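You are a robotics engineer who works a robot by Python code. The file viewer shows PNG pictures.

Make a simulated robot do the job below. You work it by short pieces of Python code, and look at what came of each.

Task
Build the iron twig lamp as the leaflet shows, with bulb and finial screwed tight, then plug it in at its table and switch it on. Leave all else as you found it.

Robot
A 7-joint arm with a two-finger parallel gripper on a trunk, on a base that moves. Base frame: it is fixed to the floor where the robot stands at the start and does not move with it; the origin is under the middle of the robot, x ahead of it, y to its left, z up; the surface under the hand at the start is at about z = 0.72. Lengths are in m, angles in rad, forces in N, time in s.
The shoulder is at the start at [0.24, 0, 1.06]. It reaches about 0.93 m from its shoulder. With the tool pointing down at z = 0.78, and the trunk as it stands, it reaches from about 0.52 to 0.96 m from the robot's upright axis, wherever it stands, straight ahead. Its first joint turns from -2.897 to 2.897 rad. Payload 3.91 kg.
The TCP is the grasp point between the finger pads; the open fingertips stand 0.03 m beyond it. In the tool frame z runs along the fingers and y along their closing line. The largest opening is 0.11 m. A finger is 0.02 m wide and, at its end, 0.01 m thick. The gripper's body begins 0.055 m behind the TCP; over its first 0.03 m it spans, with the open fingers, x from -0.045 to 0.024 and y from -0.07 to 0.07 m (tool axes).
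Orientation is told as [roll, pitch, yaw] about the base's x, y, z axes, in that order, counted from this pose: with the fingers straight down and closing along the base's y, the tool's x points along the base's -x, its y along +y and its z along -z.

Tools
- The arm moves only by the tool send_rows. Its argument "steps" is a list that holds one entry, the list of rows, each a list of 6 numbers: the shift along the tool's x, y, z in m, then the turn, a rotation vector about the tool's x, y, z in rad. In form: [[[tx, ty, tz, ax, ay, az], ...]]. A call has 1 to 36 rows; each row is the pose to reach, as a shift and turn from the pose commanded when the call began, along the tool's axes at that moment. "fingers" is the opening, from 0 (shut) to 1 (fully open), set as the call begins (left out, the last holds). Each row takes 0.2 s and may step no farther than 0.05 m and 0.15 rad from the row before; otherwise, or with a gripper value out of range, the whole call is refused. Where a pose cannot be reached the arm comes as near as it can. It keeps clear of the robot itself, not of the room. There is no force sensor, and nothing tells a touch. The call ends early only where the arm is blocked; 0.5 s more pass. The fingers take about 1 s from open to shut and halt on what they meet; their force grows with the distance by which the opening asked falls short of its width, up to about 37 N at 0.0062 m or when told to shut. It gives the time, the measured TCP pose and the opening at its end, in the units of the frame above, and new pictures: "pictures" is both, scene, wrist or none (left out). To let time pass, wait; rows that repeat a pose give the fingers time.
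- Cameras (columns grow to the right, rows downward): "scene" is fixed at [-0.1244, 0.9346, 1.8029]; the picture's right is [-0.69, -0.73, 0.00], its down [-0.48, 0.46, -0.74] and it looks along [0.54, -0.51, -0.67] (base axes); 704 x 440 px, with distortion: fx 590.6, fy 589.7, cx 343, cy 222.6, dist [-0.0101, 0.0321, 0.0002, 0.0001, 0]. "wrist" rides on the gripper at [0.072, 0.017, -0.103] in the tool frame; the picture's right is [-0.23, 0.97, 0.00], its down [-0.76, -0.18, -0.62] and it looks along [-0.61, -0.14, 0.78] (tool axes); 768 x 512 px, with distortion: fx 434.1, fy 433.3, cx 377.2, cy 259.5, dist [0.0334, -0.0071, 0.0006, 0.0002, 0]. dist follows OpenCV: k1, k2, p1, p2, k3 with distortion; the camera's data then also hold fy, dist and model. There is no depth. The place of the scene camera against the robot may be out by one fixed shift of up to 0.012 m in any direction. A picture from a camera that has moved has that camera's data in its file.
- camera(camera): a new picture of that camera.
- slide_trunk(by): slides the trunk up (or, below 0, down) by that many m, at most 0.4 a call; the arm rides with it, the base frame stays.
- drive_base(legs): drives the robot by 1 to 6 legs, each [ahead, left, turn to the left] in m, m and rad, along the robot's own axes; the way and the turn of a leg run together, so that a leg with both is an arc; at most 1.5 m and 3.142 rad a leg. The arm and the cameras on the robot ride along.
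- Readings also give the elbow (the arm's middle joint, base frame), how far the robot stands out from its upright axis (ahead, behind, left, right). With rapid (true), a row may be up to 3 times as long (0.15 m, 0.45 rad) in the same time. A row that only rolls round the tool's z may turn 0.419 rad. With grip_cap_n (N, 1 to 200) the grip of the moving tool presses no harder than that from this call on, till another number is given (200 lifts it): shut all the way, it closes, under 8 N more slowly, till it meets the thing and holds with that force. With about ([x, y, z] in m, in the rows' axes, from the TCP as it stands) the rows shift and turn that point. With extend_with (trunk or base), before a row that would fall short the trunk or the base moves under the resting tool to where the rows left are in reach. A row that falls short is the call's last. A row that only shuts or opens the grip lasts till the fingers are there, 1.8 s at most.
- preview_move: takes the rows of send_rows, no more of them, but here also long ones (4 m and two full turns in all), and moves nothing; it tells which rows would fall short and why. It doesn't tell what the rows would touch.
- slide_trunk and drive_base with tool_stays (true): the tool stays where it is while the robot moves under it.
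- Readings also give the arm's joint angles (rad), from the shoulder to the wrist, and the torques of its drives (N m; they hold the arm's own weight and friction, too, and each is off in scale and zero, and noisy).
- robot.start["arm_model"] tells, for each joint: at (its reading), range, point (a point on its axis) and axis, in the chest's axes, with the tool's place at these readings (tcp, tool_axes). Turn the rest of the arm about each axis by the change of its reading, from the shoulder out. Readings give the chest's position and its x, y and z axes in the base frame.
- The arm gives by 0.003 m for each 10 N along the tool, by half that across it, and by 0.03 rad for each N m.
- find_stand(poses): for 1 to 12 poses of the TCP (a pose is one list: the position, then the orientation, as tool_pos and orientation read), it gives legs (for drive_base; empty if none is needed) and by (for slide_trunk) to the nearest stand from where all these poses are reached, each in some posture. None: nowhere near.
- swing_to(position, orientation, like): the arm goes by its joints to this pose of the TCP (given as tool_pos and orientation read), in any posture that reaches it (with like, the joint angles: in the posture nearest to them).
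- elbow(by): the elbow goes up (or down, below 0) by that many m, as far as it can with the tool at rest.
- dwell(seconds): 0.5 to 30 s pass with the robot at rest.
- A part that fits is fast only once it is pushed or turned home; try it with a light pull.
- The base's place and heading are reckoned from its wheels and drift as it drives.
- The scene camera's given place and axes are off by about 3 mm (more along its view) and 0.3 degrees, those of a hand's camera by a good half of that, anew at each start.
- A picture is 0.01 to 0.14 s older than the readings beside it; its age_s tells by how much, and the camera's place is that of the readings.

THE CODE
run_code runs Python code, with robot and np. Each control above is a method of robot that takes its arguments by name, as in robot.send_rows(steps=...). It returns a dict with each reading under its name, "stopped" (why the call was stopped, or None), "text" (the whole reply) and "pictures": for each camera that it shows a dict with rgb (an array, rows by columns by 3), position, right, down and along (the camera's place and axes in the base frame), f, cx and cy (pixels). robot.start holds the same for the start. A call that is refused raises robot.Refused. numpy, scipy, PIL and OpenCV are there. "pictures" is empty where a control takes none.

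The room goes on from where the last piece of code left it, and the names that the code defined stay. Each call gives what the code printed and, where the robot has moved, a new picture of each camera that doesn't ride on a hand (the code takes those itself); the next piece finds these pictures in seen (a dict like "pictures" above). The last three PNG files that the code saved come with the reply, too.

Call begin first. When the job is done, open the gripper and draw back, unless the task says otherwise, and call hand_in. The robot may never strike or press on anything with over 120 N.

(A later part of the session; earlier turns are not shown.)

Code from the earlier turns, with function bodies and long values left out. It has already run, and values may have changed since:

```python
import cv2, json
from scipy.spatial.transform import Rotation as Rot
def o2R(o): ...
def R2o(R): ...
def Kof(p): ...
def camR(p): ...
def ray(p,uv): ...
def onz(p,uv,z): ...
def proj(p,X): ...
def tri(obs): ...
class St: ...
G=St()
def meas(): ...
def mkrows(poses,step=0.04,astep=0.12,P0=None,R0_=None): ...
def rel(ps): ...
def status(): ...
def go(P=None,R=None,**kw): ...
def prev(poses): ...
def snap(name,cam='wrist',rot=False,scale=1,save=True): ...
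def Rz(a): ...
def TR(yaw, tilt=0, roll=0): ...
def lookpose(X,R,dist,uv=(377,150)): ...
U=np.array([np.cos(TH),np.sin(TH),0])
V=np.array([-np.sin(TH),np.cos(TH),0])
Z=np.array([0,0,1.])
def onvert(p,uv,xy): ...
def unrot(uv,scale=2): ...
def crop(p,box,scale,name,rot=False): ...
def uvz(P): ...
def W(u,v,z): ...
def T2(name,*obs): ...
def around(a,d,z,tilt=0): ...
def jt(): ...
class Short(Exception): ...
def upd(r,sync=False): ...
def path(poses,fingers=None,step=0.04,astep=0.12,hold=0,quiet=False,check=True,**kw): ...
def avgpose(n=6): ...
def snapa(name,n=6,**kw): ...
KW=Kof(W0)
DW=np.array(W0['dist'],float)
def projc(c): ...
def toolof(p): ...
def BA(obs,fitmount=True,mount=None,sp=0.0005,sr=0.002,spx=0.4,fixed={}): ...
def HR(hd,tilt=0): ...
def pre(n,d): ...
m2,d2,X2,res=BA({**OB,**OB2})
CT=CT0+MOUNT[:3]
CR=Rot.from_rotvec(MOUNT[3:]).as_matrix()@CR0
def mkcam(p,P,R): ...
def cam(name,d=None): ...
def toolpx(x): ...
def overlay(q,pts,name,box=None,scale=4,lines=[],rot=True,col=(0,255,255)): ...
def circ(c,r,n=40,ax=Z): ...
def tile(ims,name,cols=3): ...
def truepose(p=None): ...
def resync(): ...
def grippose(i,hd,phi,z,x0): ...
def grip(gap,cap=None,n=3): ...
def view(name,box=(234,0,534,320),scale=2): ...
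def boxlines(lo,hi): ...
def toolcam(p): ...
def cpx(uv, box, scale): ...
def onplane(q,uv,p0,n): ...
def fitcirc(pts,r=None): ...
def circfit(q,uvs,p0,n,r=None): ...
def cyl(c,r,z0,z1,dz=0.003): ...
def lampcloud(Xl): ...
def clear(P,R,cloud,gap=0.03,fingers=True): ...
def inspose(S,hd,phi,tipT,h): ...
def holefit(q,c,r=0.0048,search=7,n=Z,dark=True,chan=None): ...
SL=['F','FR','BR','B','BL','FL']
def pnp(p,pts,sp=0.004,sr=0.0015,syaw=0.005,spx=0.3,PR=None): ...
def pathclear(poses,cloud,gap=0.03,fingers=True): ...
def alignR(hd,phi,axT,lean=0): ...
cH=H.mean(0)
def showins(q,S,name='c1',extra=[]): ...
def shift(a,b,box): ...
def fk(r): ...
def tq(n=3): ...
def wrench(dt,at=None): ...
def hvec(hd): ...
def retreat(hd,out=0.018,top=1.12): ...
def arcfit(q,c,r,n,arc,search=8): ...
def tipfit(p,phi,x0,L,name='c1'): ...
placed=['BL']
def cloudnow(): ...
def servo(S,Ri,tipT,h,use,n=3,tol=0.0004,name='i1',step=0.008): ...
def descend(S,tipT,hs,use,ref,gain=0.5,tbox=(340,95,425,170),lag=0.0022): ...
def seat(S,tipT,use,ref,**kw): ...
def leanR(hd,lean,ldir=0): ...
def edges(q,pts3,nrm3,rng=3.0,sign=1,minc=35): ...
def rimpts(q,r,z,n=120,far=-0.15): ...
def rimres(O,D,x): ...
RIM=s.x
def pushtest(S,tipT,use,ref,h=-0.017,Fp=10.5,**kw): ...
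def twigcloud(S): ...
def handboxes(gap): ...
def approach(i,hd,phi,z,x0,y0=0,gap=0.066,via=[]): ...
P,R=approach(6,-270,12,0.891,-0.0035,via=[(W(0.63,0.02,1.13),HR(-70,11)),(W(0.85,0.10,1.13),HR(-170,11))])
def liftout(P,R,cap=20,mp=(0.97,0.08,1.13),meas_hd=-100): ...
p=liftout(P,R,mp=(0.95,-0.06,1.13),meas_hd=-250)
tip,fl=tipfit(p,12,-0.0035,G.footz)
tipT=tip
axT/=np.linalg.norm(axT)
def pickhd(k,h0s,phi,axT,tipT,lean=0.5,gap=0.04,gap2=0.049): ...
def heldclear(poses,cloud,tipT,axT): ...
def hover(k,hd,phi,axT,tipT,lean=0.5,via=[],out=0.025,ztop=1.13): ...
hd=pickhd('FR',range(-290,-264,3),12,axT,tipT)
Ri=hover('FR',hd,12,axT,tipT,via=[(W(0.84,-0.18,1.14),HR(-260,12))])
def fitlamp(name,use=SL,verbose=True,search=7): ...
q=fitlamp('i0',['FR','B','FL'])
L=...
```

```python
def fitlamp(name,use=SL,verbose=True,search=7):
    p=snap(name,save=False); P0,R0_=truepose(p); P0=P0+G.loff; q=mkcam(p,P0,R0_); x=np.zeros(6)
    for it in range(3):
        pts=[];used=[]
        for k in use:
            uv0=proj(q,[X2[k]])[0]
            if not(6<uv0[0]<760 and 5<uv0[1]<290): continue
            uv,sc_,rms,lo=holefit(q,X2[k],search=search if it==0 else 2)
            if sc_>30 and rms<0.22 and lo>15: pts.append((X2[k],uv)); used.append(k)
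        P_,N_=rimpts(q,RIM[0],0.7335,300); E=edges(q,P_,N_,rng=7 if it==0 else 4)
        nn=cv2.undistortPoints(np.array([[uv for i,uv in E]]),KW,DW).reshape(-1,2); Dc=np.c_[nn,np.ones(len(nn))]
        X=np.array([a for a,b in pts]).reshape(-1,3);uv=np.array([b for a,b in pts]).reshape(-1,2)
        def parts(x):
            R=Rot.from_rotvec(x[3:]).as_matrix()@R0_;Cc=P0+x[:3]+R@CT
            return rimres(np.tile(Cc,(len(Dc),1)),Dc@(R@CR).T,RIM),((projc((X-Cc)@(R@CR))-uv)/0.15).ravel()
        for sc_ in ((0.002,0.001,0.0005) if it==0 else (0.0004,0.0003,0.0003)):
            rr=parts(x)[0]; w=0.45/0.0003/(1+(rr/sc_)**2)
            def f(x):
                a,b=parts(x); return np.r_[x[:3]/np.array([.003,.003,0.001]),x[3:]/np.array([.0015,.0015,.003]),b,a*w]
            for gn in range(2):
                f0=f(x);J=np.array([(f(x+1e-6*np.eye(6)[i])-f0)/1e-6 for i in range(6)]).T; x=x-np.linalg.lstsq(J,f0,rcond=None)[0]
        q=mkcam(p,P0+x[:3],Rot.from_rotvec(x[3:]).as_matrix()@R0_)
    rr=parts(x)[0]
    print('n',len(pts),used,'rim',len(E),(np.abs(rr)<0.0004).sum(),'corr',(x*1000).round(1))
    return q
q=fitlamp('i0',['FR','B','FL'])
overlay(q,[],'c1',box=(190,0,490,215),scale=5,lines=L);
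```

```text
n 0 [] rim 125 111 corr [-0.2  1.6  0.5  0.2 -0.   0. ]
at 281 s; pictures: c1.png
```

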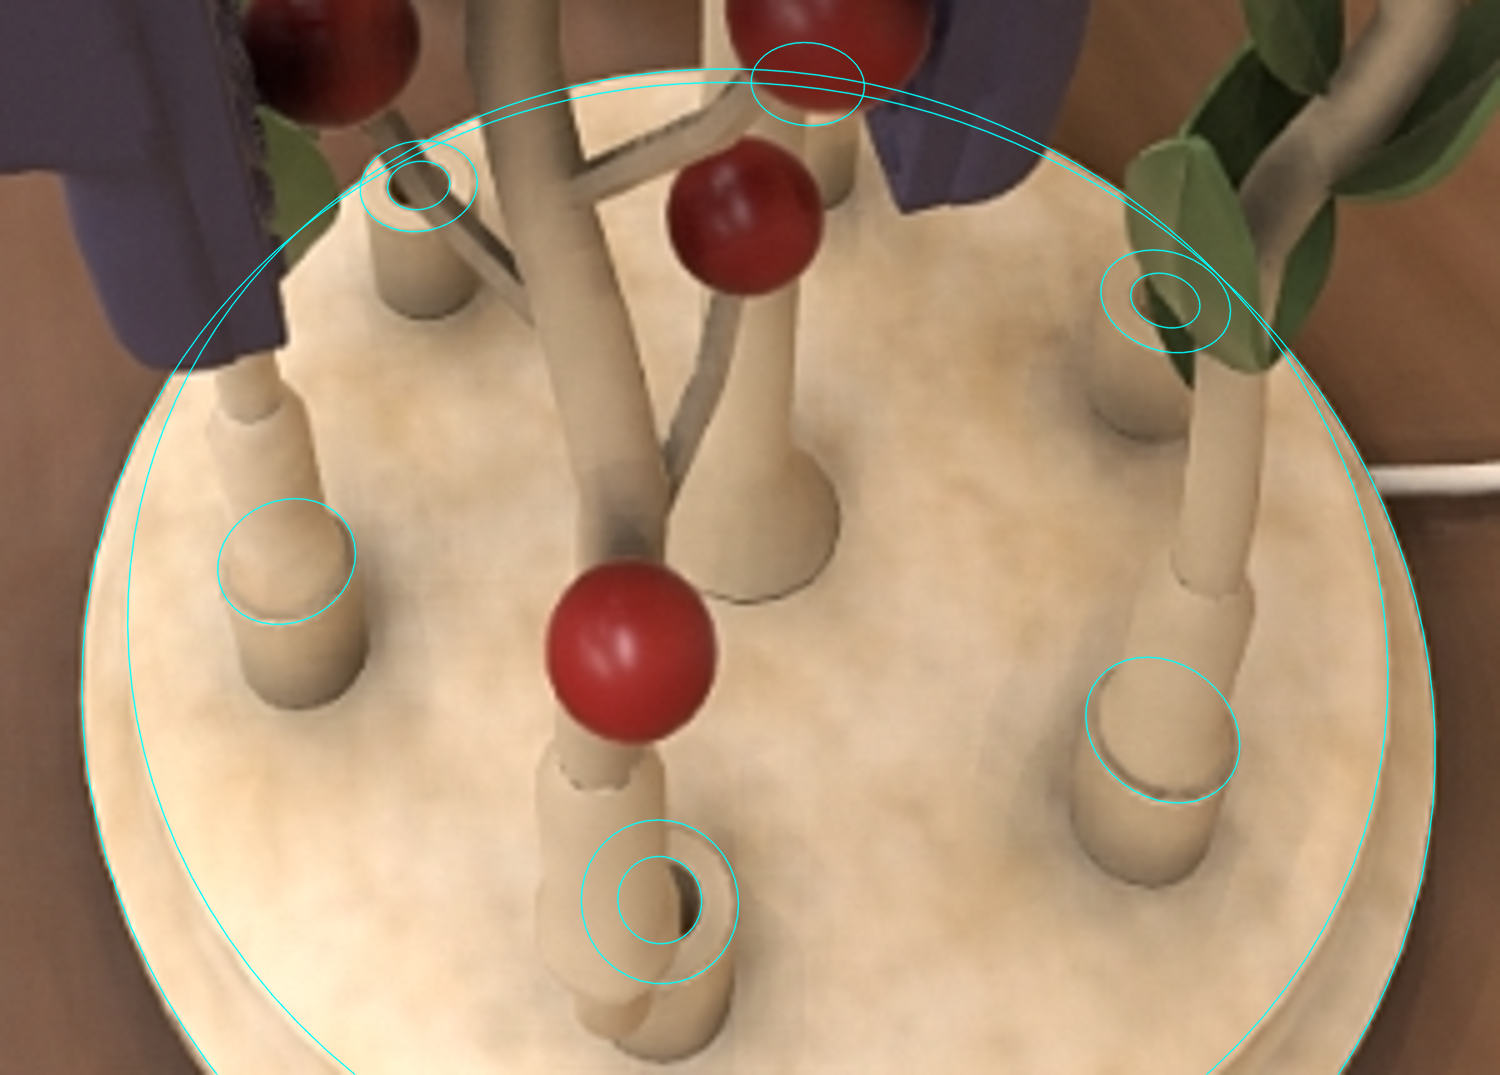

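```python
use=['B','FL']; tb=(335,65,425,195)
def shift(a,b,box):
    x0,y0,x1,y1=box
    def f(p):
        g=p['rgb'].astype(np.float32)+3; return cv2.GaussianBlur(np.clip(g[...,0]/g[...,1]-1.7,0,1),(0,0),0.8)
    A=f(a)[y0:y1,x0:x1];B=f(b)[y0-12:y1+12,x0-12:x1+12]
    r=cv2.matchTemplate(B,A,cv2.TM_CCOEFF_NORMED); j,i=np.unravel_index(r.argmax(),r.shape); d=np.array([i,j],float)
    if 0<i<24 and 0<j<24:
        d+=[0.5*(r[j,i-1]-r[j,i+1])/(r[j,i-1]-2*r[j,i]+r[j,i+1]),0.5*(r[j-1,i]-r[j+1,i])/(r[j-1,i]-2*r[j,i]+r[j+1,i])]
    return (d-12).round(2),round(float(r.max()),2)
tb=(340,65,390,110)
q=servo(X2['FR'],Ri,tipT,0.005,use,n=3); G.t0=tq(3); ref=G.q; print(shift(G.pics['tip'],ref,tb),clear(q['TP'],q['TRm'],cloudnow(),0.04))
ims=[showins(q,X2['FR'],None)[0]]
ims+=descend(X2['FR'],tipT,[0.002,0.0,-0.002,-0.004,-0.007],use,ref,gain=0.4,tbox=tb)
tile(ims,'c1',2)
```

```text
n 0 [] rim 125 111 corr [-0.2  1.6  0.5  0.1 -0.   0. ]
tip err mm (tool axes) [-11.05  -8.46   7.54] rot [-0.002 -0.004  0.001]
n 1 ['FL'] rim 131 121 corr [ 0.1  1.8 -0.6  0.3  0.2  0.1]
tip err mm (tool axes) [0.35 1.42 1.01] rot [-0.001  0.007  0.002]
n 1 ['FL'] rim 134 121 corr [-0.4  0.1  0.6  0.3  0.4 -0.8]
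tip err mm (tool axes) [-0.48  0.65 -0.39] rot [-0.002  0.008  0.001]
n 1 ['FL'] rim 132 119 corr [-0.4  0.2  0.6  0.3  0.4 -0.7]
tip err mm (tool axes) [-0.44  0.72 -0.28] rot [-0.002  0.008  0.001]
(array([-0.35, -0.31]), 0.97) 0.006951156560320184
h 2.0 tip [0.03 0.16 2.14] shift (array([0.03, 0.02]), 1.0) F [-0.05 -0.21  0.07] n 1 
h 0.0 tip [0.17 0.2  0.57] shift (array([0.04, 0.01]), 1.0) F [-0.15 -0.3   0.9 ] n 1 
h -2.0 tip [ 0.18  0.17 -0.99] shift (array([0.03, 0.02]), 1.0) F [ 0.03 -0.11  0.04] n 1 
h -4.0 tip [ 0.18  0.18 -3.6 ] shift (array([-0.02,  0.02]), 1.0) F [ 0.61 -0.87  0.26] n 1 
h -7.0 tip [ 0.16  0.31 -6.1 ] shift (array([-0.01,  0.02]), 1.0) F [ 0.44 -0.21  0.1 ] n 1
at 289 s; pictures: scene, c1.png
```

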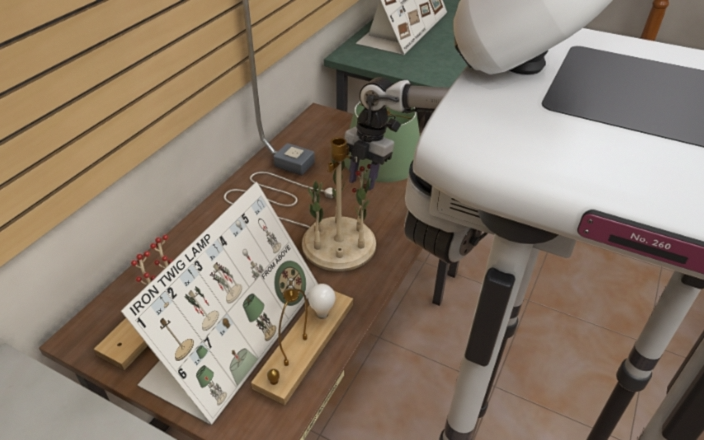

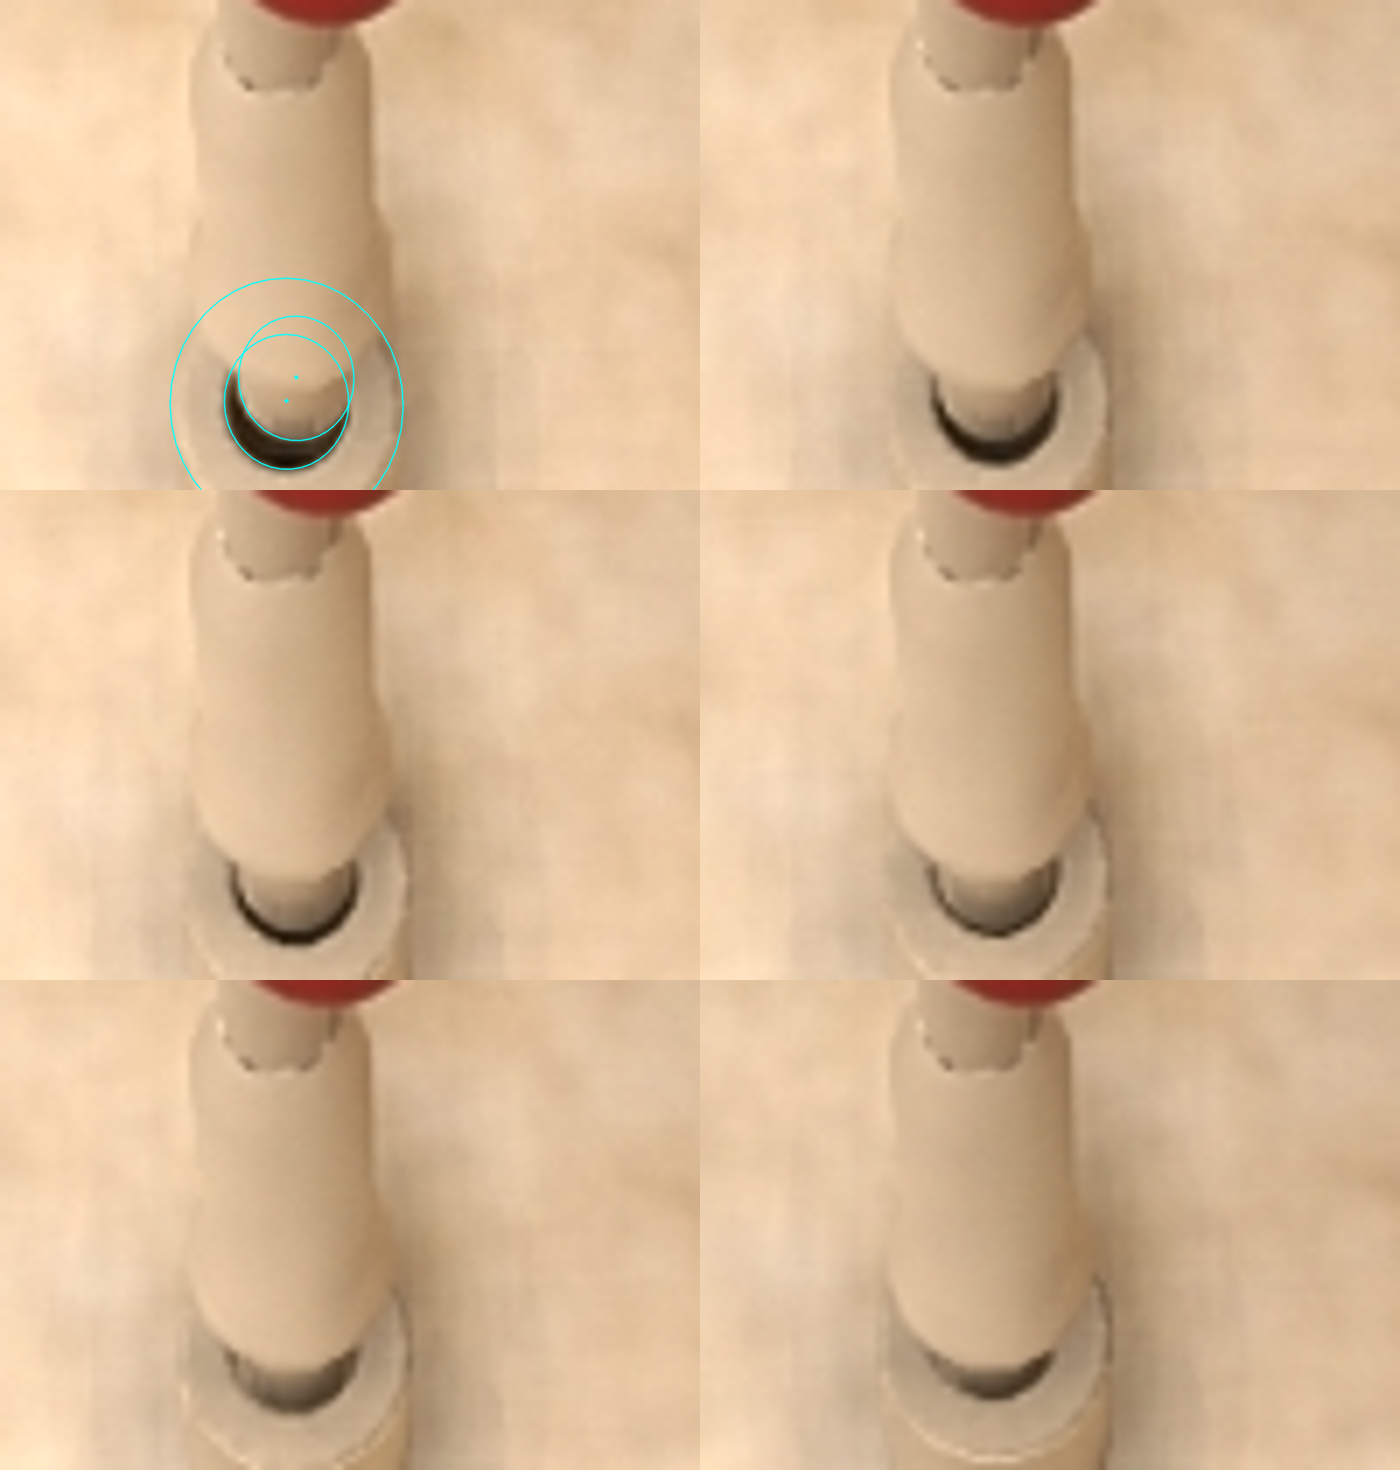

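```python
def pushtest(S,tipT,use,ref,h=-0.016,Fp=12,**kw):
    while h>-0.027:
        h-=0.0015; descend(S,tipT,[h],use,ref,gain=0,lag=1,**kw)
        if wrench(tq(2)-G.t0)[2]>Fp: break
    zs=(G.q['TP']+G.q['TRm']@tipT-S)[2]; h=zs-0.0005
    for i in range(5):
        descend(S,tipT,[h],use,ref,gain=0,lag=1,**kw)
        z2=(G.q['TP']+G.q['TRm']@tipT-S)[2]; F=wrench(tq(2)-G.t0)
        if F[2]<-2.8 or z2-zs>0.0009: break
        h+=0.0008
    print('pull',F[:3],'moved',(z2-zs)*1000)
    descend(S,tipT,[zs-0.0008],use,ref,gain=0,lag=1,**kw)
    return z2-zs<0.0007 and F[2]<-2.8
def seat(S,tipT,use,ref,**kw):
    descend(S,tipT,[-0.011,-0.015],use,ref,gain=0.3,**kw)
    if G.lag: return False
    return pushtest(S,tipT,use,ref,**kw)
ok=seat(X2['FR'],tipT,use,ref,tbox=tb); print(ok)
a=view('r0')
if ok:
    grip(0.05,n=4); b=view('r1'); tile([a,b],'c1',2)
```

```text
h -11.0 tip [-0.31  0.02 -9.96] shift (array([-0.  ,  0.03]), 1.0) F [ 1.24 -0.62  0.31] n 0 
h -15.0 tip [ -0.25   0.19 -13.99] shift (array([-0.01,  0.04]), 1.0) F [ 0.35 -0.78  1.61] n 0 
h -17.5 tip [  0.34   0.01 -16.68] shift (array([0.1 , 0.05]), 1.0) F [ 1.55 -1.08  2.37] n 0 
h -19.0 tip [  0.38   0.05 -16.64] shift (array([0.08, 0.02]), 1.0) F [ 4.03 -0.99  4.28] n 0 
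h -20.5 tip [  0.49   0.01 -16.68] shift (array([0.21, 0.07]), 1.0) F [ 3.76 -0.57  9.98] n 0 
h -22.0 tip [  0.56   0.02 -16.64] shift (array([0.36, 0.07]), 1.0) F [ 1.55 -0.94 12.43] n 0 
h -17.1 tip [ -0.01  -0.18 -16.16] shift (array([0.64, 0.29]), 0.99) F [-0.8   0.46  2.8 ] n 0 
h -16.3 tip [ -0.1   -0.24 -15.77] shift (array([0.64, 0.27]), 0.99) F [ 0.28 -0.38 -0.12] n 0 
h -15.5 tip [  0.02  -0.44 -14.86] shift (array([0.66, 0.28]), 0.99) F [ 0.08 -0.97  0.02] n 0 
pull [ 1.12 -0.87  0.39] moved 1.777627056413822
h -17.4 tip [  0.52  -0.24 -16.73] shift (array([0.75, 0.18]), 1.0) F [ 2.35 -1.14  1.53] n 0 
False
at 302 s; pictures: scene
```

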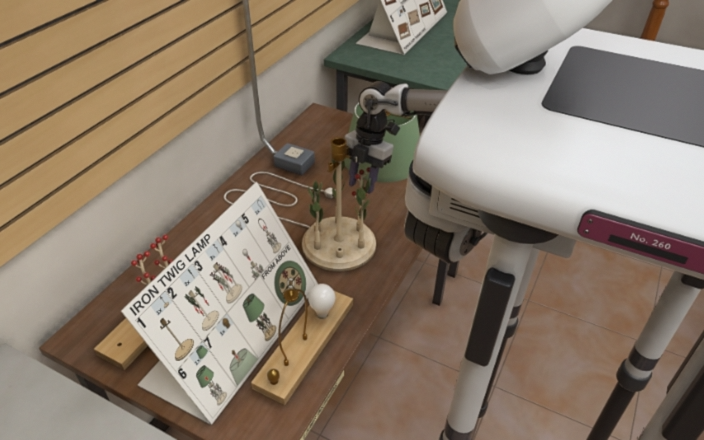

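```python
for h in (-0.0185,-0.020,-0.0215,-0.0205,-0.0195,-0.0185,-0.0177,-0.017,-0.0163,-0.0156):
    descend(X2['FR'],tipT,[h],use,ref,gain=0,lag=1,tbox=tb); print('      ',wrench(tq(2)-G.t0))
a,b=showins(G.q,X2['FR'])
```

```text
h -18.5 tip [  0.51  -0.2  -16.65] shift (array([0.77, 0.23]), 1.0) F [ 4.8  -2.22  5.06] n 0 
       [ 5.49 -2.95  5.16  0.31  0.49  0.14]
h -20.0 tip [  0.71  -0.19 -16.66] shift (array([1.05, 0.25]), 1.0) F [ 6.81 -3.84  9.83] n 0 
       [ 5.04 -2.4  10.51  0.14  0.48  0.15]
h -21.5 tip [  0.92  -0.24 -16.68] shift (array([1.25, 0.32]), 0.99) F [ 5.08 -2.56 12.85] n 0 
       [ 4.8  -2.49 13.23  0.14  0.45  0.18]
h -20.5 tip [  0.9   -0.23 -16.66] shift (array([1.3 , 0.35]), 0.99) F [ 6.18 -3.46 10.61] n 0 
       [ 6.8  -4.14 10.24  0.63  0.94  0.39]
h -19.5 tip [  0.82  -0.21 -16.73] shift (array([1.34, 0.34]), 0.99) F [ 6.22 -3.7   7.79] n 0 
       [ 3.96 -2.11  7.58  0.06  0.1   0.13]
h -18.5 tip [  0.89  -0.28 -16.75] shift (array([1.33, 0.35]), 0.99) F [ 3.42 -1.61  4.98] n 0 
       [ 4.81 -2.5   4.75  0.23  0.34  0.21]
h -17.7 tip [  0.89  -0.29 -16.77] shift (array([1.31, 0.37]), 0.99) F [ 3.48 -1.71  1.74] n 0 
       [ 5.27 -2.85  1.93  0.36  0.42  0.23]
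h -17.0 tip [  0.85  -0.29 -16.77] shift (array([1.3 , 0.38]), 0.99) F [ 3.71 -1.74  1.54] n 0 
       [ 5.86 -3.27  2.2   0.48  0.55  0.27]
h -16.3 tip [  0.09  -0.33 -15.96] shift (array([1.31, 0.47]), 0.99) F [ 0.26 -0.79  0.64] n 0 
       [ 5.93 -4.   -2.06  0.68  0.63  0.26]
h -15.6 tip [  0.11  -0.22 -14.49] shift (array([1.3 , 0.45]), 0.99) F [ 1.88 -0.86  0.68] n 0 
       [ 2.03 -1.49  1.79  0.15  0.08  0.08]
at 315 s; pictures: scene, c1.png
```

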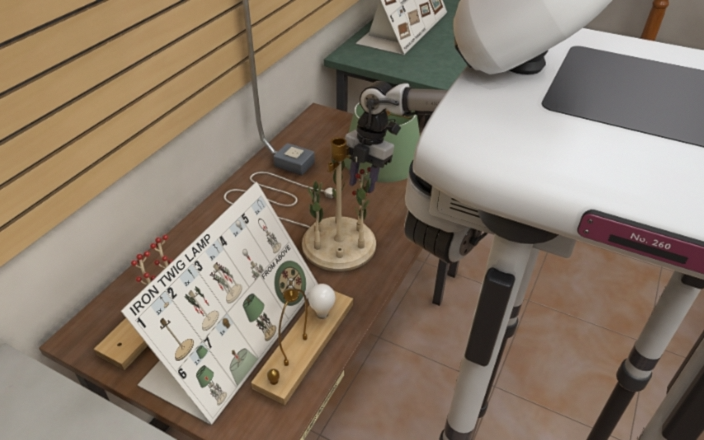

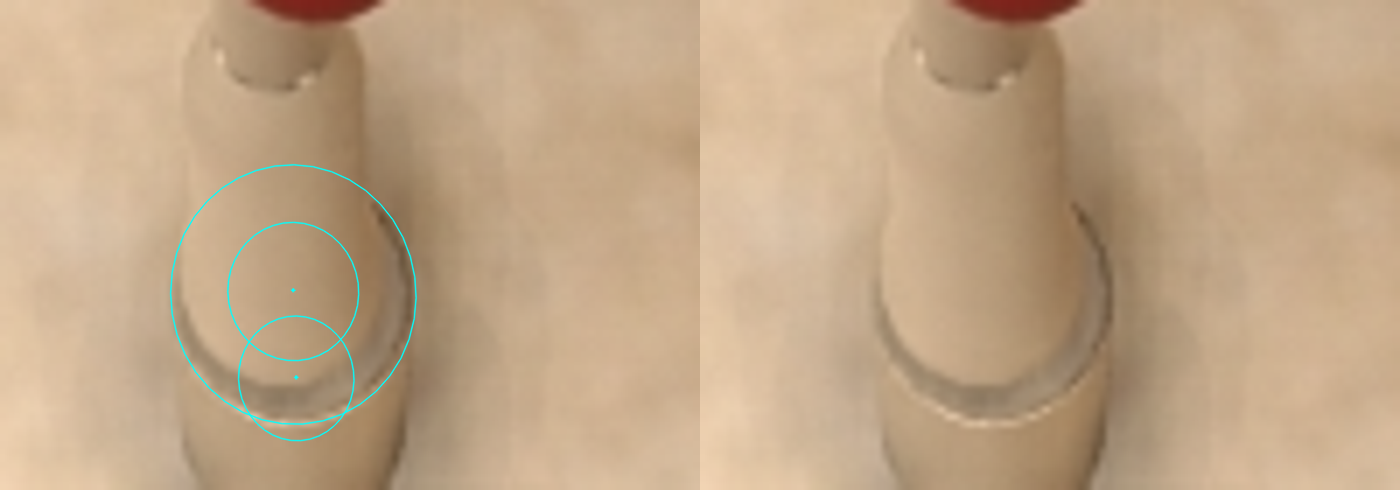

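```python
def tipover(du,dv,tipT):
    d=(U*du+V*dv)/0.16; Rn=Rot.from_rotvec(np.cross(Z,d)).as_matrix()@G.R
    go(G.P+G.R@tipT-Rn@tipT,Rn,hold=2,quiet=True)
print(uvz(G.q['TRm']@axT))
tipover(0.0028,-0.0012,tipT)
for h in (-0.0155,-0.0175,-0.0195,-0.021,-0.019,-0.0177,-0.017,-0.0163,-0.0156):
    descend(X2['FR'],tipT,[h],use,ref,gain=0,lag=1,tbox=tb); print('      ',wrench(tq(2)-G.t0),(np.array(G.r['joint torques'])-G.t0)[4:])
print(clear(G.q['TP'],G.q['TRm'],cloudnow(),0.04),uvz(G.q['TRm']@axT))
```

```text
[ 0.0131  0.0026 -0.9999]
h -15.5 tip [ -0.03  -0.08 -14.87] shift (array([1.28, 0.4 ]), 0.99) F [ 1.78 -2.05  0.46] n 0 
       [ 1.62 -2.2   0.56  0.17  0.14  0.07] [0.2667 0.1667 0.0333]
h -17.5 tip [  0.2    0.12 -16.47] shift (array([1.09, 0.15]), 1.0) F [ 0.82 -1.68 -1.22] n 0 
       [-0.33 -0.21 -0.21  0.02 -0.13  0.04] [0.0567 0.0267 0.0233]
h -19.5 tip [  0.27   0.22 -16.56] shift (array([ 1.13, -0.05]), 1.0) F [-0.62  1.86  6.11] n 0 
       [-0.09  0.59  6.1  -0.14 -0.04  0.1 ] [-0.2033  0.0267  0.0833]
h -21.0 tip [  0.26   0.25 -16.58] shift (array([ 1.2 , -0.06]), 1.0) F [-0.71  0.74  8.69] n 0 
       [-0.52  0.37  8.75 -0.13 -0.05  0.08] [-0.2833 -0.0133  0.1133]
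h -19.0 tip [  0.31   0.26 -16.55] shift (array([ 1.2 , -0.04]), 1.0) F [-0.44  2.24  4.83] n 0 
       [ 1.27  1.32  4.67 -0.15 -0.13  0.12] [-0.2533  0.3867  0.1433]
h -17.7 tip [  0.3    0.28 -16.59] shift (array([ 1.2 , -0.07]), 1.0) F [-1.    1.81  1.4 ] n 0 
       [ 0.25  0.5   0.62 -0.04 -0.1   0.1 ] [-0.0433  0.1067  0.1033]
h -17.0 tip [  0.29   0.28 -16.59] shift (array([ 1.19, -0.08]), 1.0) F [ 0.79 -0.09  0.28] n 0 
       [ 0.25 -0.14  0.52  0.08 -0.08  0.12] [-0.0433  0.0867  0.1333]
h -16.3 tip [  0.32   0.24 -16.52] shift (array([ 1.17, -0.05]), 1.0) F [ 1.37  1.65 -2.08] n 0 
       [ 1.33  1.65 -2.25 -0.11 -0.18  0.1 ] [-0.0933  0.4167  0.1133]
h -15.6 tip [  0.01   0.11 -14.64] shift (array([1.37, 0.04]), 0.99) F [ 1.62 -2.22  0.68] n 0 
       [ 1.94 -1.63  0.48  0.29  0.23  0.09] [0.0667 0.1267 0.0233]
0.007991963801515935 [-0.0098  0.0167 -0.9998]
at 328 s; pictures: scene
```

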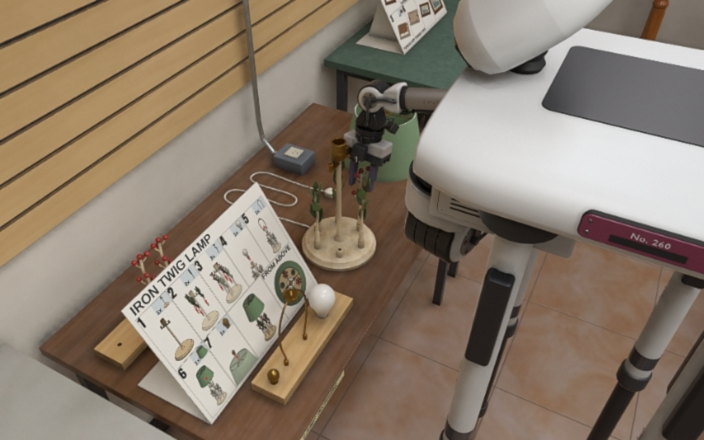

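```python
for h in (-0.0175,-0.020,-0.0215,-0.019,-0.0172,-0.0163,-0.0178):
    descend(X2['FR'],tipT,[h],use,ref,gain=0,lag=1,tbox=tb); print('      ',wrench(tq(2)-G.t0)[:3])
a=view('r0')
if (G.q['TP']+G.q['TRm']@tipT-X2['FR'])[2]<-0.0162:
    grip(0.05,n=4); b=view('r1'); tile([a,b],'c1',2)
```

```text
h -17.5 tip [  0.28   0.43 -16.51] shift (array([ 1.31, -0.27]), 0.99) F [-0.04 -0.28 -2.26] n 0 
       [-0.53  0.48 -0.86]
h -20.0 tip [  0.3    0.64 -16.59] shift (array([ 1.17, -0.5 ]), 0.99) F [0.17 0.84 5.71] n 0 
       [-0.55  0.78  6.27]
h -21.5 tip [  0.38   0.61 -16.54] shift (array([ 1.27, -0.45]), 0.99) F [ 0.37  0.25 11.27] n 0 
       [-1.07  1.6  11.72]
h -19.0 tip [  0.39   0.62 -16.55] shift (array([ 1.36, -0.4 ]), 0.99) F [-1.2   0.98  6.16] n 0 
       [-0.89  0.94  5.99]
h -17.2 tip [  0.39   0.65 -16.49] shift (array([ 1.32, -0.43]), 0.99) F [0.42 1.88 1.57] n 0 
       [1.06 1.95 1.39]
h -16.3 tip [  0.39   0.64 -16.51] shift (array([ 1.34, -0.41]), 0.99) F [ 0.01  0.28 -2.74] n 0 
       [ 1.41 -1.48  0.03]
h -17.8 tip [  0.33   0.82 -16.47] shift (array([ 1.29, -0.63]), 0.99) F [-0.49  2.54  1.57] n 0 
       [0.71 1.99 1.2 ]
gap asked 0.05 got 0.0503 None
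at 338 s; pictures: scene, c1.png
```

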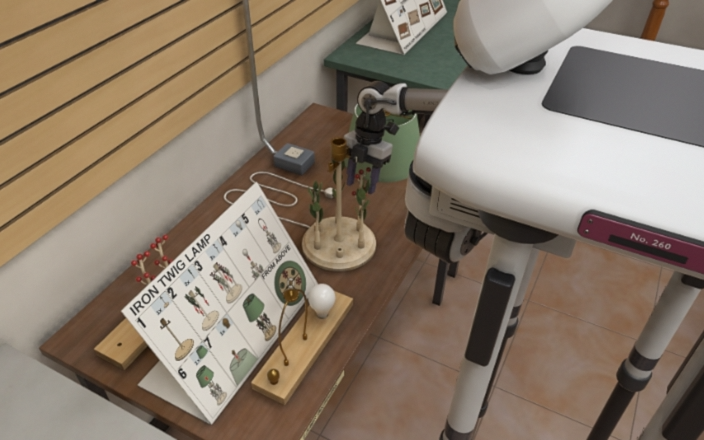

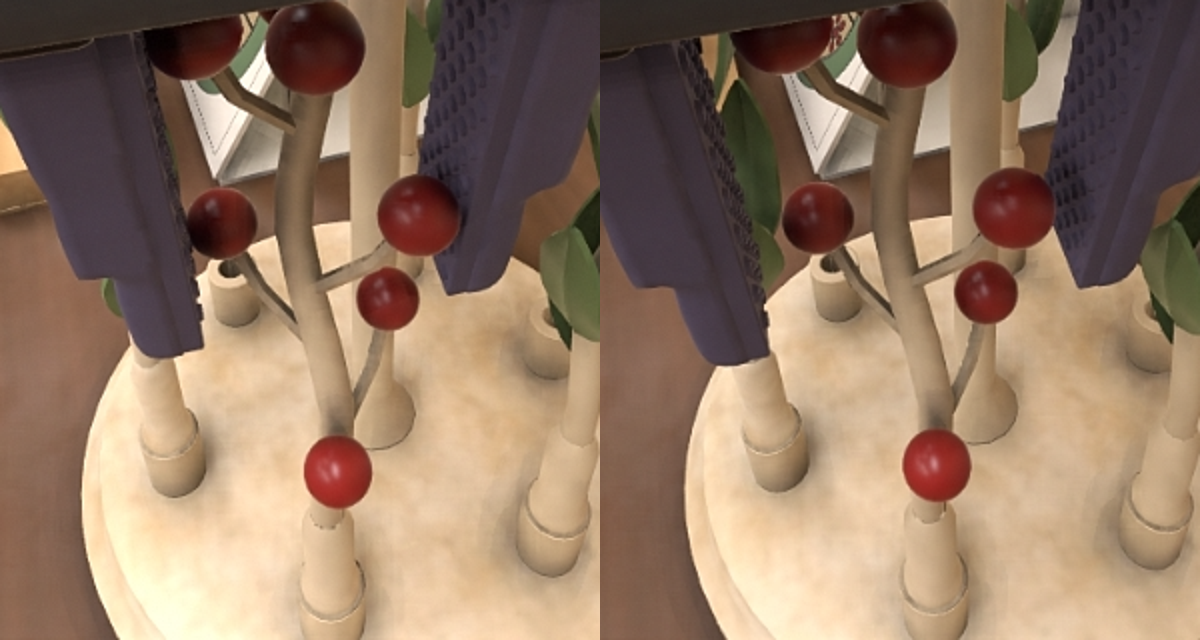

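```python
print('true axis in hand',G.q['TRm'].T@-Z,'assumed',axT)
q=fitlamp('r1',use,verbose=False); G.P,G.R=q['TP'],q['TRm']
def retreat(hd,gap=0.05,top=1.12):
    P0=G.P.copy(); h=hvec(hd)
    pl=[(P0-h*0.010+Z*0.003,G.R),(P0-h*0.02+Z*0.02,G.R),(P0-h*0.04+Z*0.075,G.R),(np.r_[(P0-h*0.045)[:2],top],G.R)]
    print('clear',[round(1000*clear(P_,R_,cloudnow(),gap)) for P_,R_ in mkrows(pl,0.015)]); path(pl,step=0.012)
retreat(hd); placed.append('FR')
P,R=approach(4,-270,12,0.891,-0.0035,y0=0.001,via=[(W(0.85,-0.12,1.13),HR(-270,11))])
a=view('g6'); grip(0,cap=4,n=8); b=view('g7')
tile([a,b],'c2',2)
if 0.038<G.r['finger_gap']<0.042:
    p=liftout(P,R,mp=(0.95,-0.06,1.13),meas_hd=-250); print(G.footz)
    tip,fl=tipfit(p,12,-0.0035,G.footz)
```

```text
true axis in hand [0.2155 0.015  0.9764] assumed [0.202  0.02   0.9792]
n 0 [] rim 130 117 corr [ 0.1  0.5 -0.1  0.  -0.1 -0. ]
clear [5, 6, 8, 11, 14, 18, 22, 29, 40, 44, 47, 53, 62, 73, 81, 89]
t=342.8 pos [0.6996 0.0634 1.1212] ori [-0.007 -0.213  1.814] gap 0.0503 err mm [-1.3 -0.7  1.2] aerr [-0.001 -0.     0.001] stop None
clear 0.07069011511084912
t=349.9 pos [0.839  0.5847 0.8903] ori [ 0.002 -0.21   1.898] gap 0.0665 err mm [-1.7  1.3  0. ] aerr [-0.     0.002 -0.001] stop None
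err [-0.8 -0.5 -0.1]
gap asked 0 got 0.0396 None
gap asked 0 got 0.0391 None
t=361.8 pos [0.9157 0.2508 1.1281] ori [-0.001 -0.191  2.249] gap 0.0389 err mm [-2.7  0.6 -1.9] aerr [-0.    -0.001 -0.   ] stop None
0.14570758991374222
tip [0.0329 0.0053 0.1591] 0.32 flange [0.0292 0.0048 0.141 ] 0.48 axis from foot [0.2007 0.0289 0.9792]
at 362 s; pictures: scene, c2.png, c1.png
```

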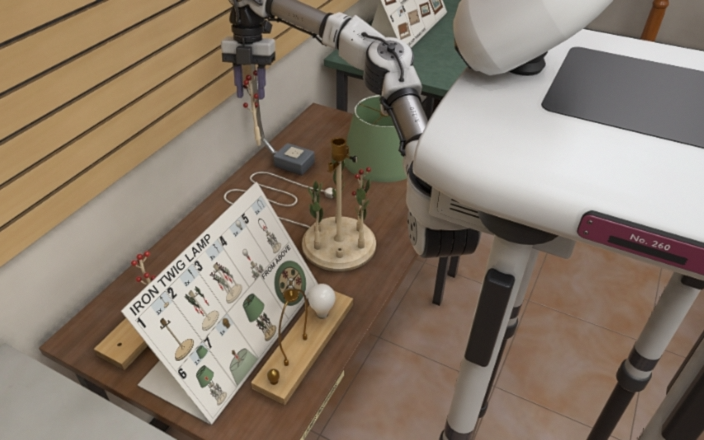

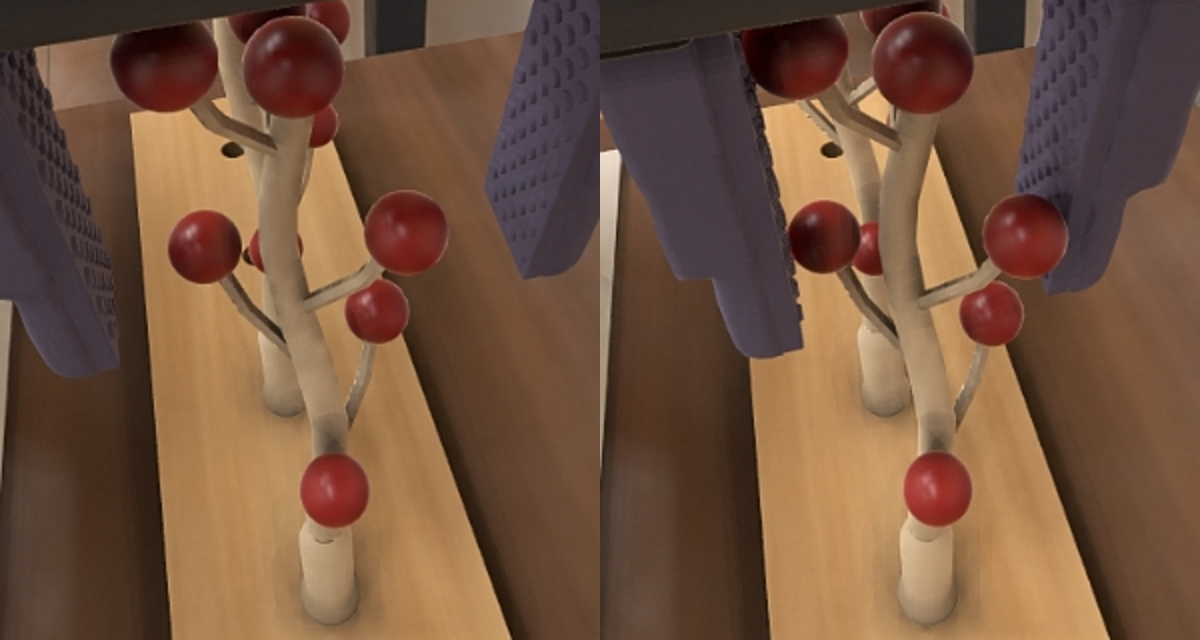

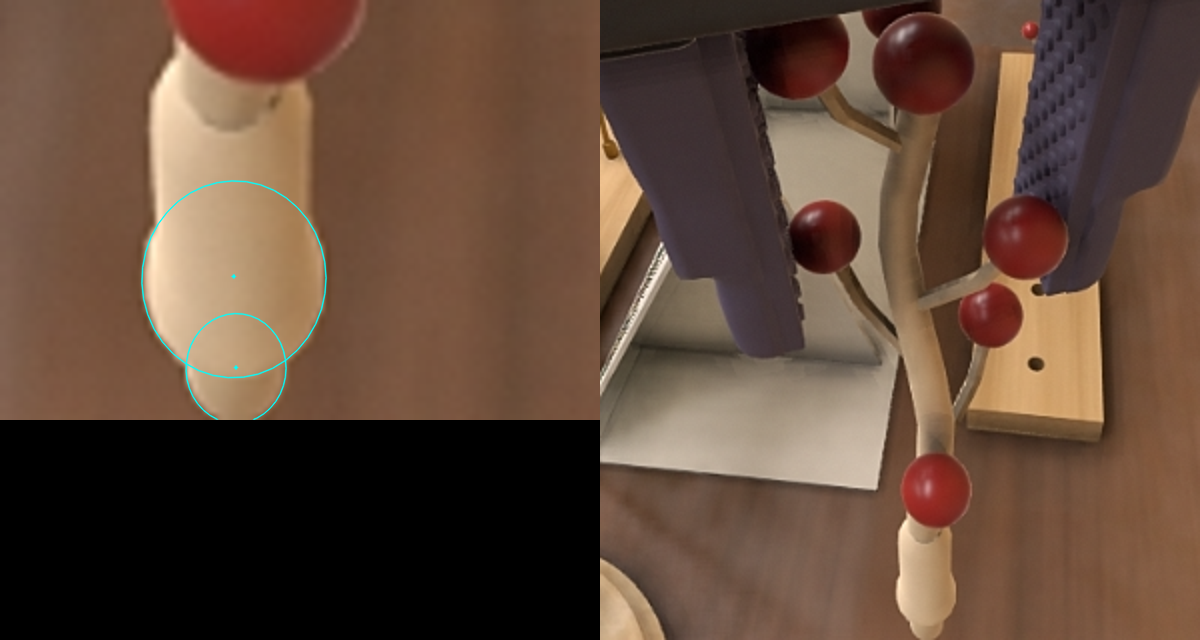

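```python
tipT=tip; axT=np.array([0.2185,0.030,0.975]); axT/=np.linalg.norm(axT)
hd=pickhd('B',range(-195,-164,3),12,axT,tipT,lean=0)
Ri=hover('B',hd,12,axT,tipT,lean=0,via=[(W(0.88,-0.06,1.13),HR(-200,12))])
use=['FL']; tb=(342,55,392,100)
q=servo(X2['B'],Ri,tipT,0.005,use,n=3); G.t0=tq(3); ref=G.q; print(shift(G.pics['tip'],ref,tb),clear(q['TP'],q['TRm'],cloudnow(),0.04))
showins(q,X2['B']); tile([view('v')],'c2',1)
```

```text
[(-195, 5.5), (-192, 5.5), (-189, 5.8), (-186, 5.6), (-183, 6.2), (-180, 5.0), (-177, 4.2), (-174, 4.3), (-171, 3.2), (-168, 3.2), (-165, 3.8)]
clear 0.01957894475814861 0.02931767435239175
t=366.7 pos [0.775  0.202  0.9422] ori [-0.038 -0.223 -2.861] gap 0.0389 err mm [-2.8  1.1 -0.7] aerr [ 0.006  0.005 -0.004] stop None
q [ 1.365  1.681 -1.667  1.681 -1.358  1.66   0.361] elbow uvz [ 0.4908 -0.1451  1.1766] roll room [2.793, -3.316]
n 0 [] rim 130 112 corr [-0.3  1.5 -0.5  0.1 -0.1 -0.1]
tip err mm (tool axes) [-11.13   3.45   7.22] rot [-0.006 -0.005  0.004]
n 0 [] rim 128 111 corr [-1.6  0.9  0.4  0.1  0.1 -0.1]
tip err mm (tool axes) [-0.49 -0.73 -0.16] rot [ 0.     0.001 -0.005]
n 0 [] rim 129 111 corr [-1.6  0.9  0.4  0.1  0.1 -0.1]
tip err mm (tool axes) [-0.59 -0.7   0.03] rot [-0.     0.002 -0.004]
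n 0 [] rim 121 110 corr [-0.9  0.3  0.4 -0.   0.1 -0. ]
tip err mm (tool axes) [0.06 0.13 0.81] rot [-0.001  0.001 -0.004]
(array([-0.46, -0.1 ]), 0.94) 0.008566099441472559
at 370 s; pictures: scene, c1.png, c2.png
```

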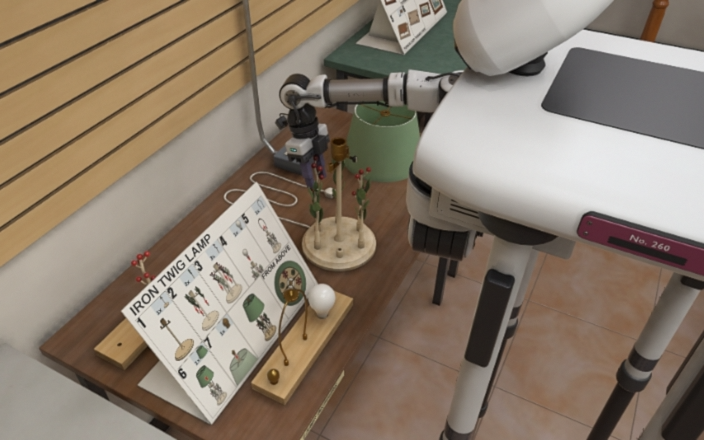

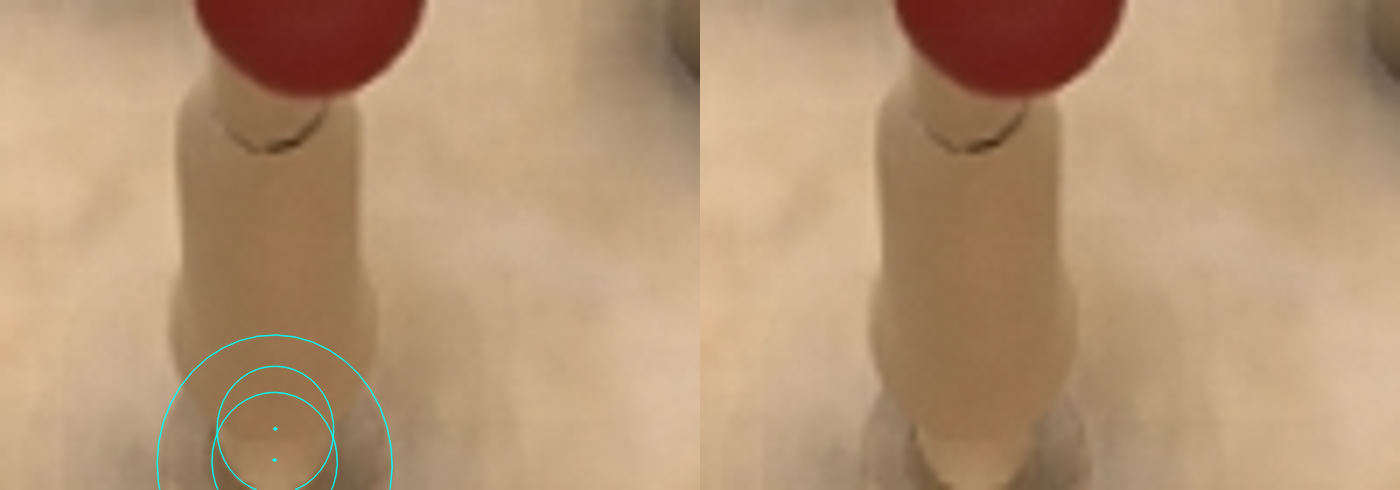

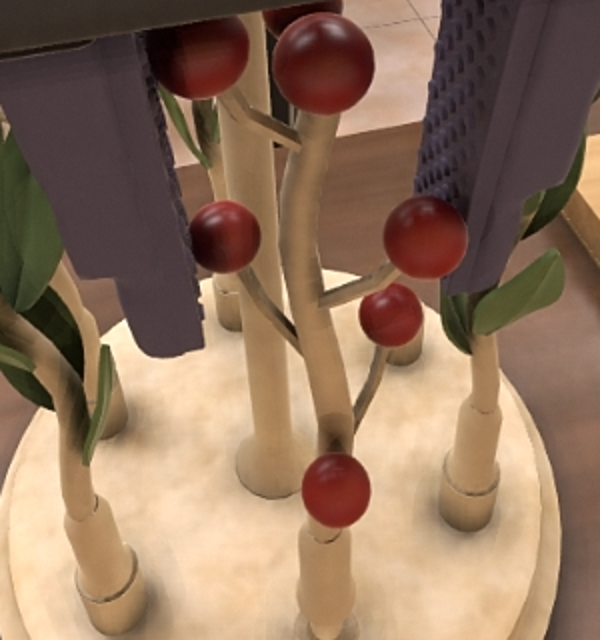

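```python
ims=descend(X2['B'],tipT,[0.002,0.0,-0.002,-0.004,-0.007,-0.011,-0.014],use,ref,gain=0.4,tbox=tb)
if not G.lag:
    for h in (-0.0165,-0.018,-0.020,-0.0215,-0.019,-0.0178):
        ims+=descend(X2['B'],tipT,[h],use,ref,gain=0,lag=1,tbox=tb); print('      ',wrench(tq(2)-G.t0)[:3])
tile([ims[k] for k in (1,3,5,-1)],'c1',2)
```

```text
h 2.0 tip [ 0.03 -0.03  1.84] shift (array([ 0.02, -0.01]), 1.0) F [ 0.77 -0.3  -0.49] n 0 
h 0.0 tip [0.05 0.08 0.08] shift (array([ 0.02, -0.04]), 1.0) F [-0.86  0.2   0.  ] n 0 
h -2.0 tip [ 0.3  -0.49 -1.73] shift (array([ -2., -12.]), 0.67) F [-1.29  0.1   0.31] n 0 
h -4.0 tip [ 0.42 -0.25 -1.59] shift (array([ -1., -12.]), 0.66) F [ 1.37 -1.19  5.83] n 0 
lagging
Traceback (most recent call last):
  File "code67", line 6, in <module>
    tile([ims[k] for k in (1,3,5,-1)],'c1',2)
          ~~~^^^
IndexError: list index out of range
at 374 s; pictures: scene
```

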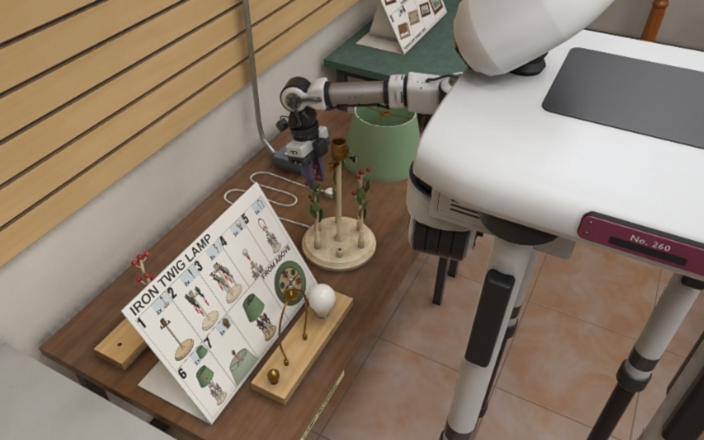

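```python
tile(ims,'c1',2); tile([view('v')],'c2',1); print(G.r['finger_gap'])
```

```text
0.0282
at 374 s; pictures: c1.png, c2.png
```

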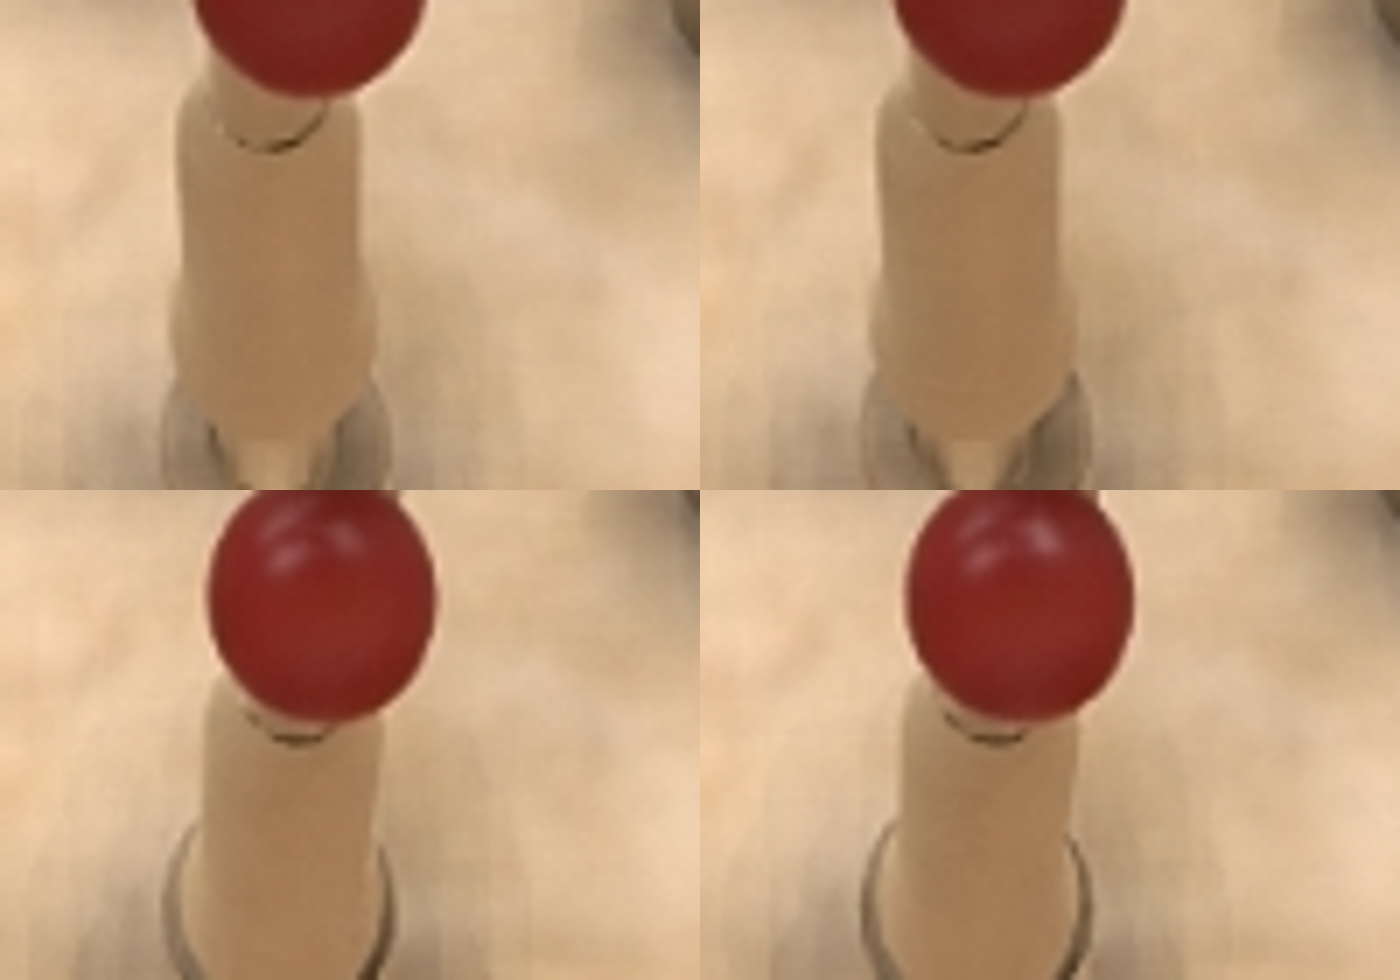

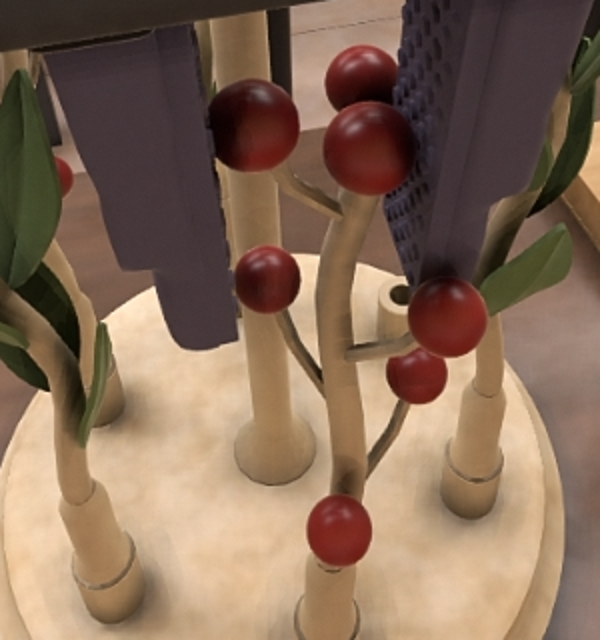

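```python
descend(X2['B'],tipT,[-0.002],use,ref,gain=0,lag=1,tbox=tb)
grip(0.052,n=4); a=view('v')
axT=np.array([0.2185,0.010,0.975]); axT/=np.linalg.norm(axT)
tipT=np.array([-0.0045,0.0,0])+axT*0.163
Ri=alignR(hd,12,axT,0)
print(clear(X2['B']-Z*0.0166-Ri@tipT,Ri,cloudnow(),0.052))
q=servo(X2['B'],Ri,tipT,-0.016,use,n=1,step=0.004); b=view('v')
tile([a,b],'c1',2)
```

```text
h -2.0 tip [ 0.39 -0.24 -1.61] shift (array([ -1., -12.]), 0.66) F [-1.39 -0.35  4.14] n 0 
gap asked 0.052 got 0.0518 None
0.00583265195950576
n 0 [] rim 122 116 corr [-0.9  0.3  0.3 -0.   0.  -0. ]
tip err mm (tool axes) [ 4.21  3.93 13.27] rot [-0.022 -0.002 -0.004]
n 0 [] rim 136 126 corr [-2.1  0.1  0.5 -0.1  0.2 -0.1]
tip err mm (tool axes) [ 1.04 -0.01  0.13] rot [ 0.004  0.001 -0.003]
at 378 s; pictures: scene, c1.png
```

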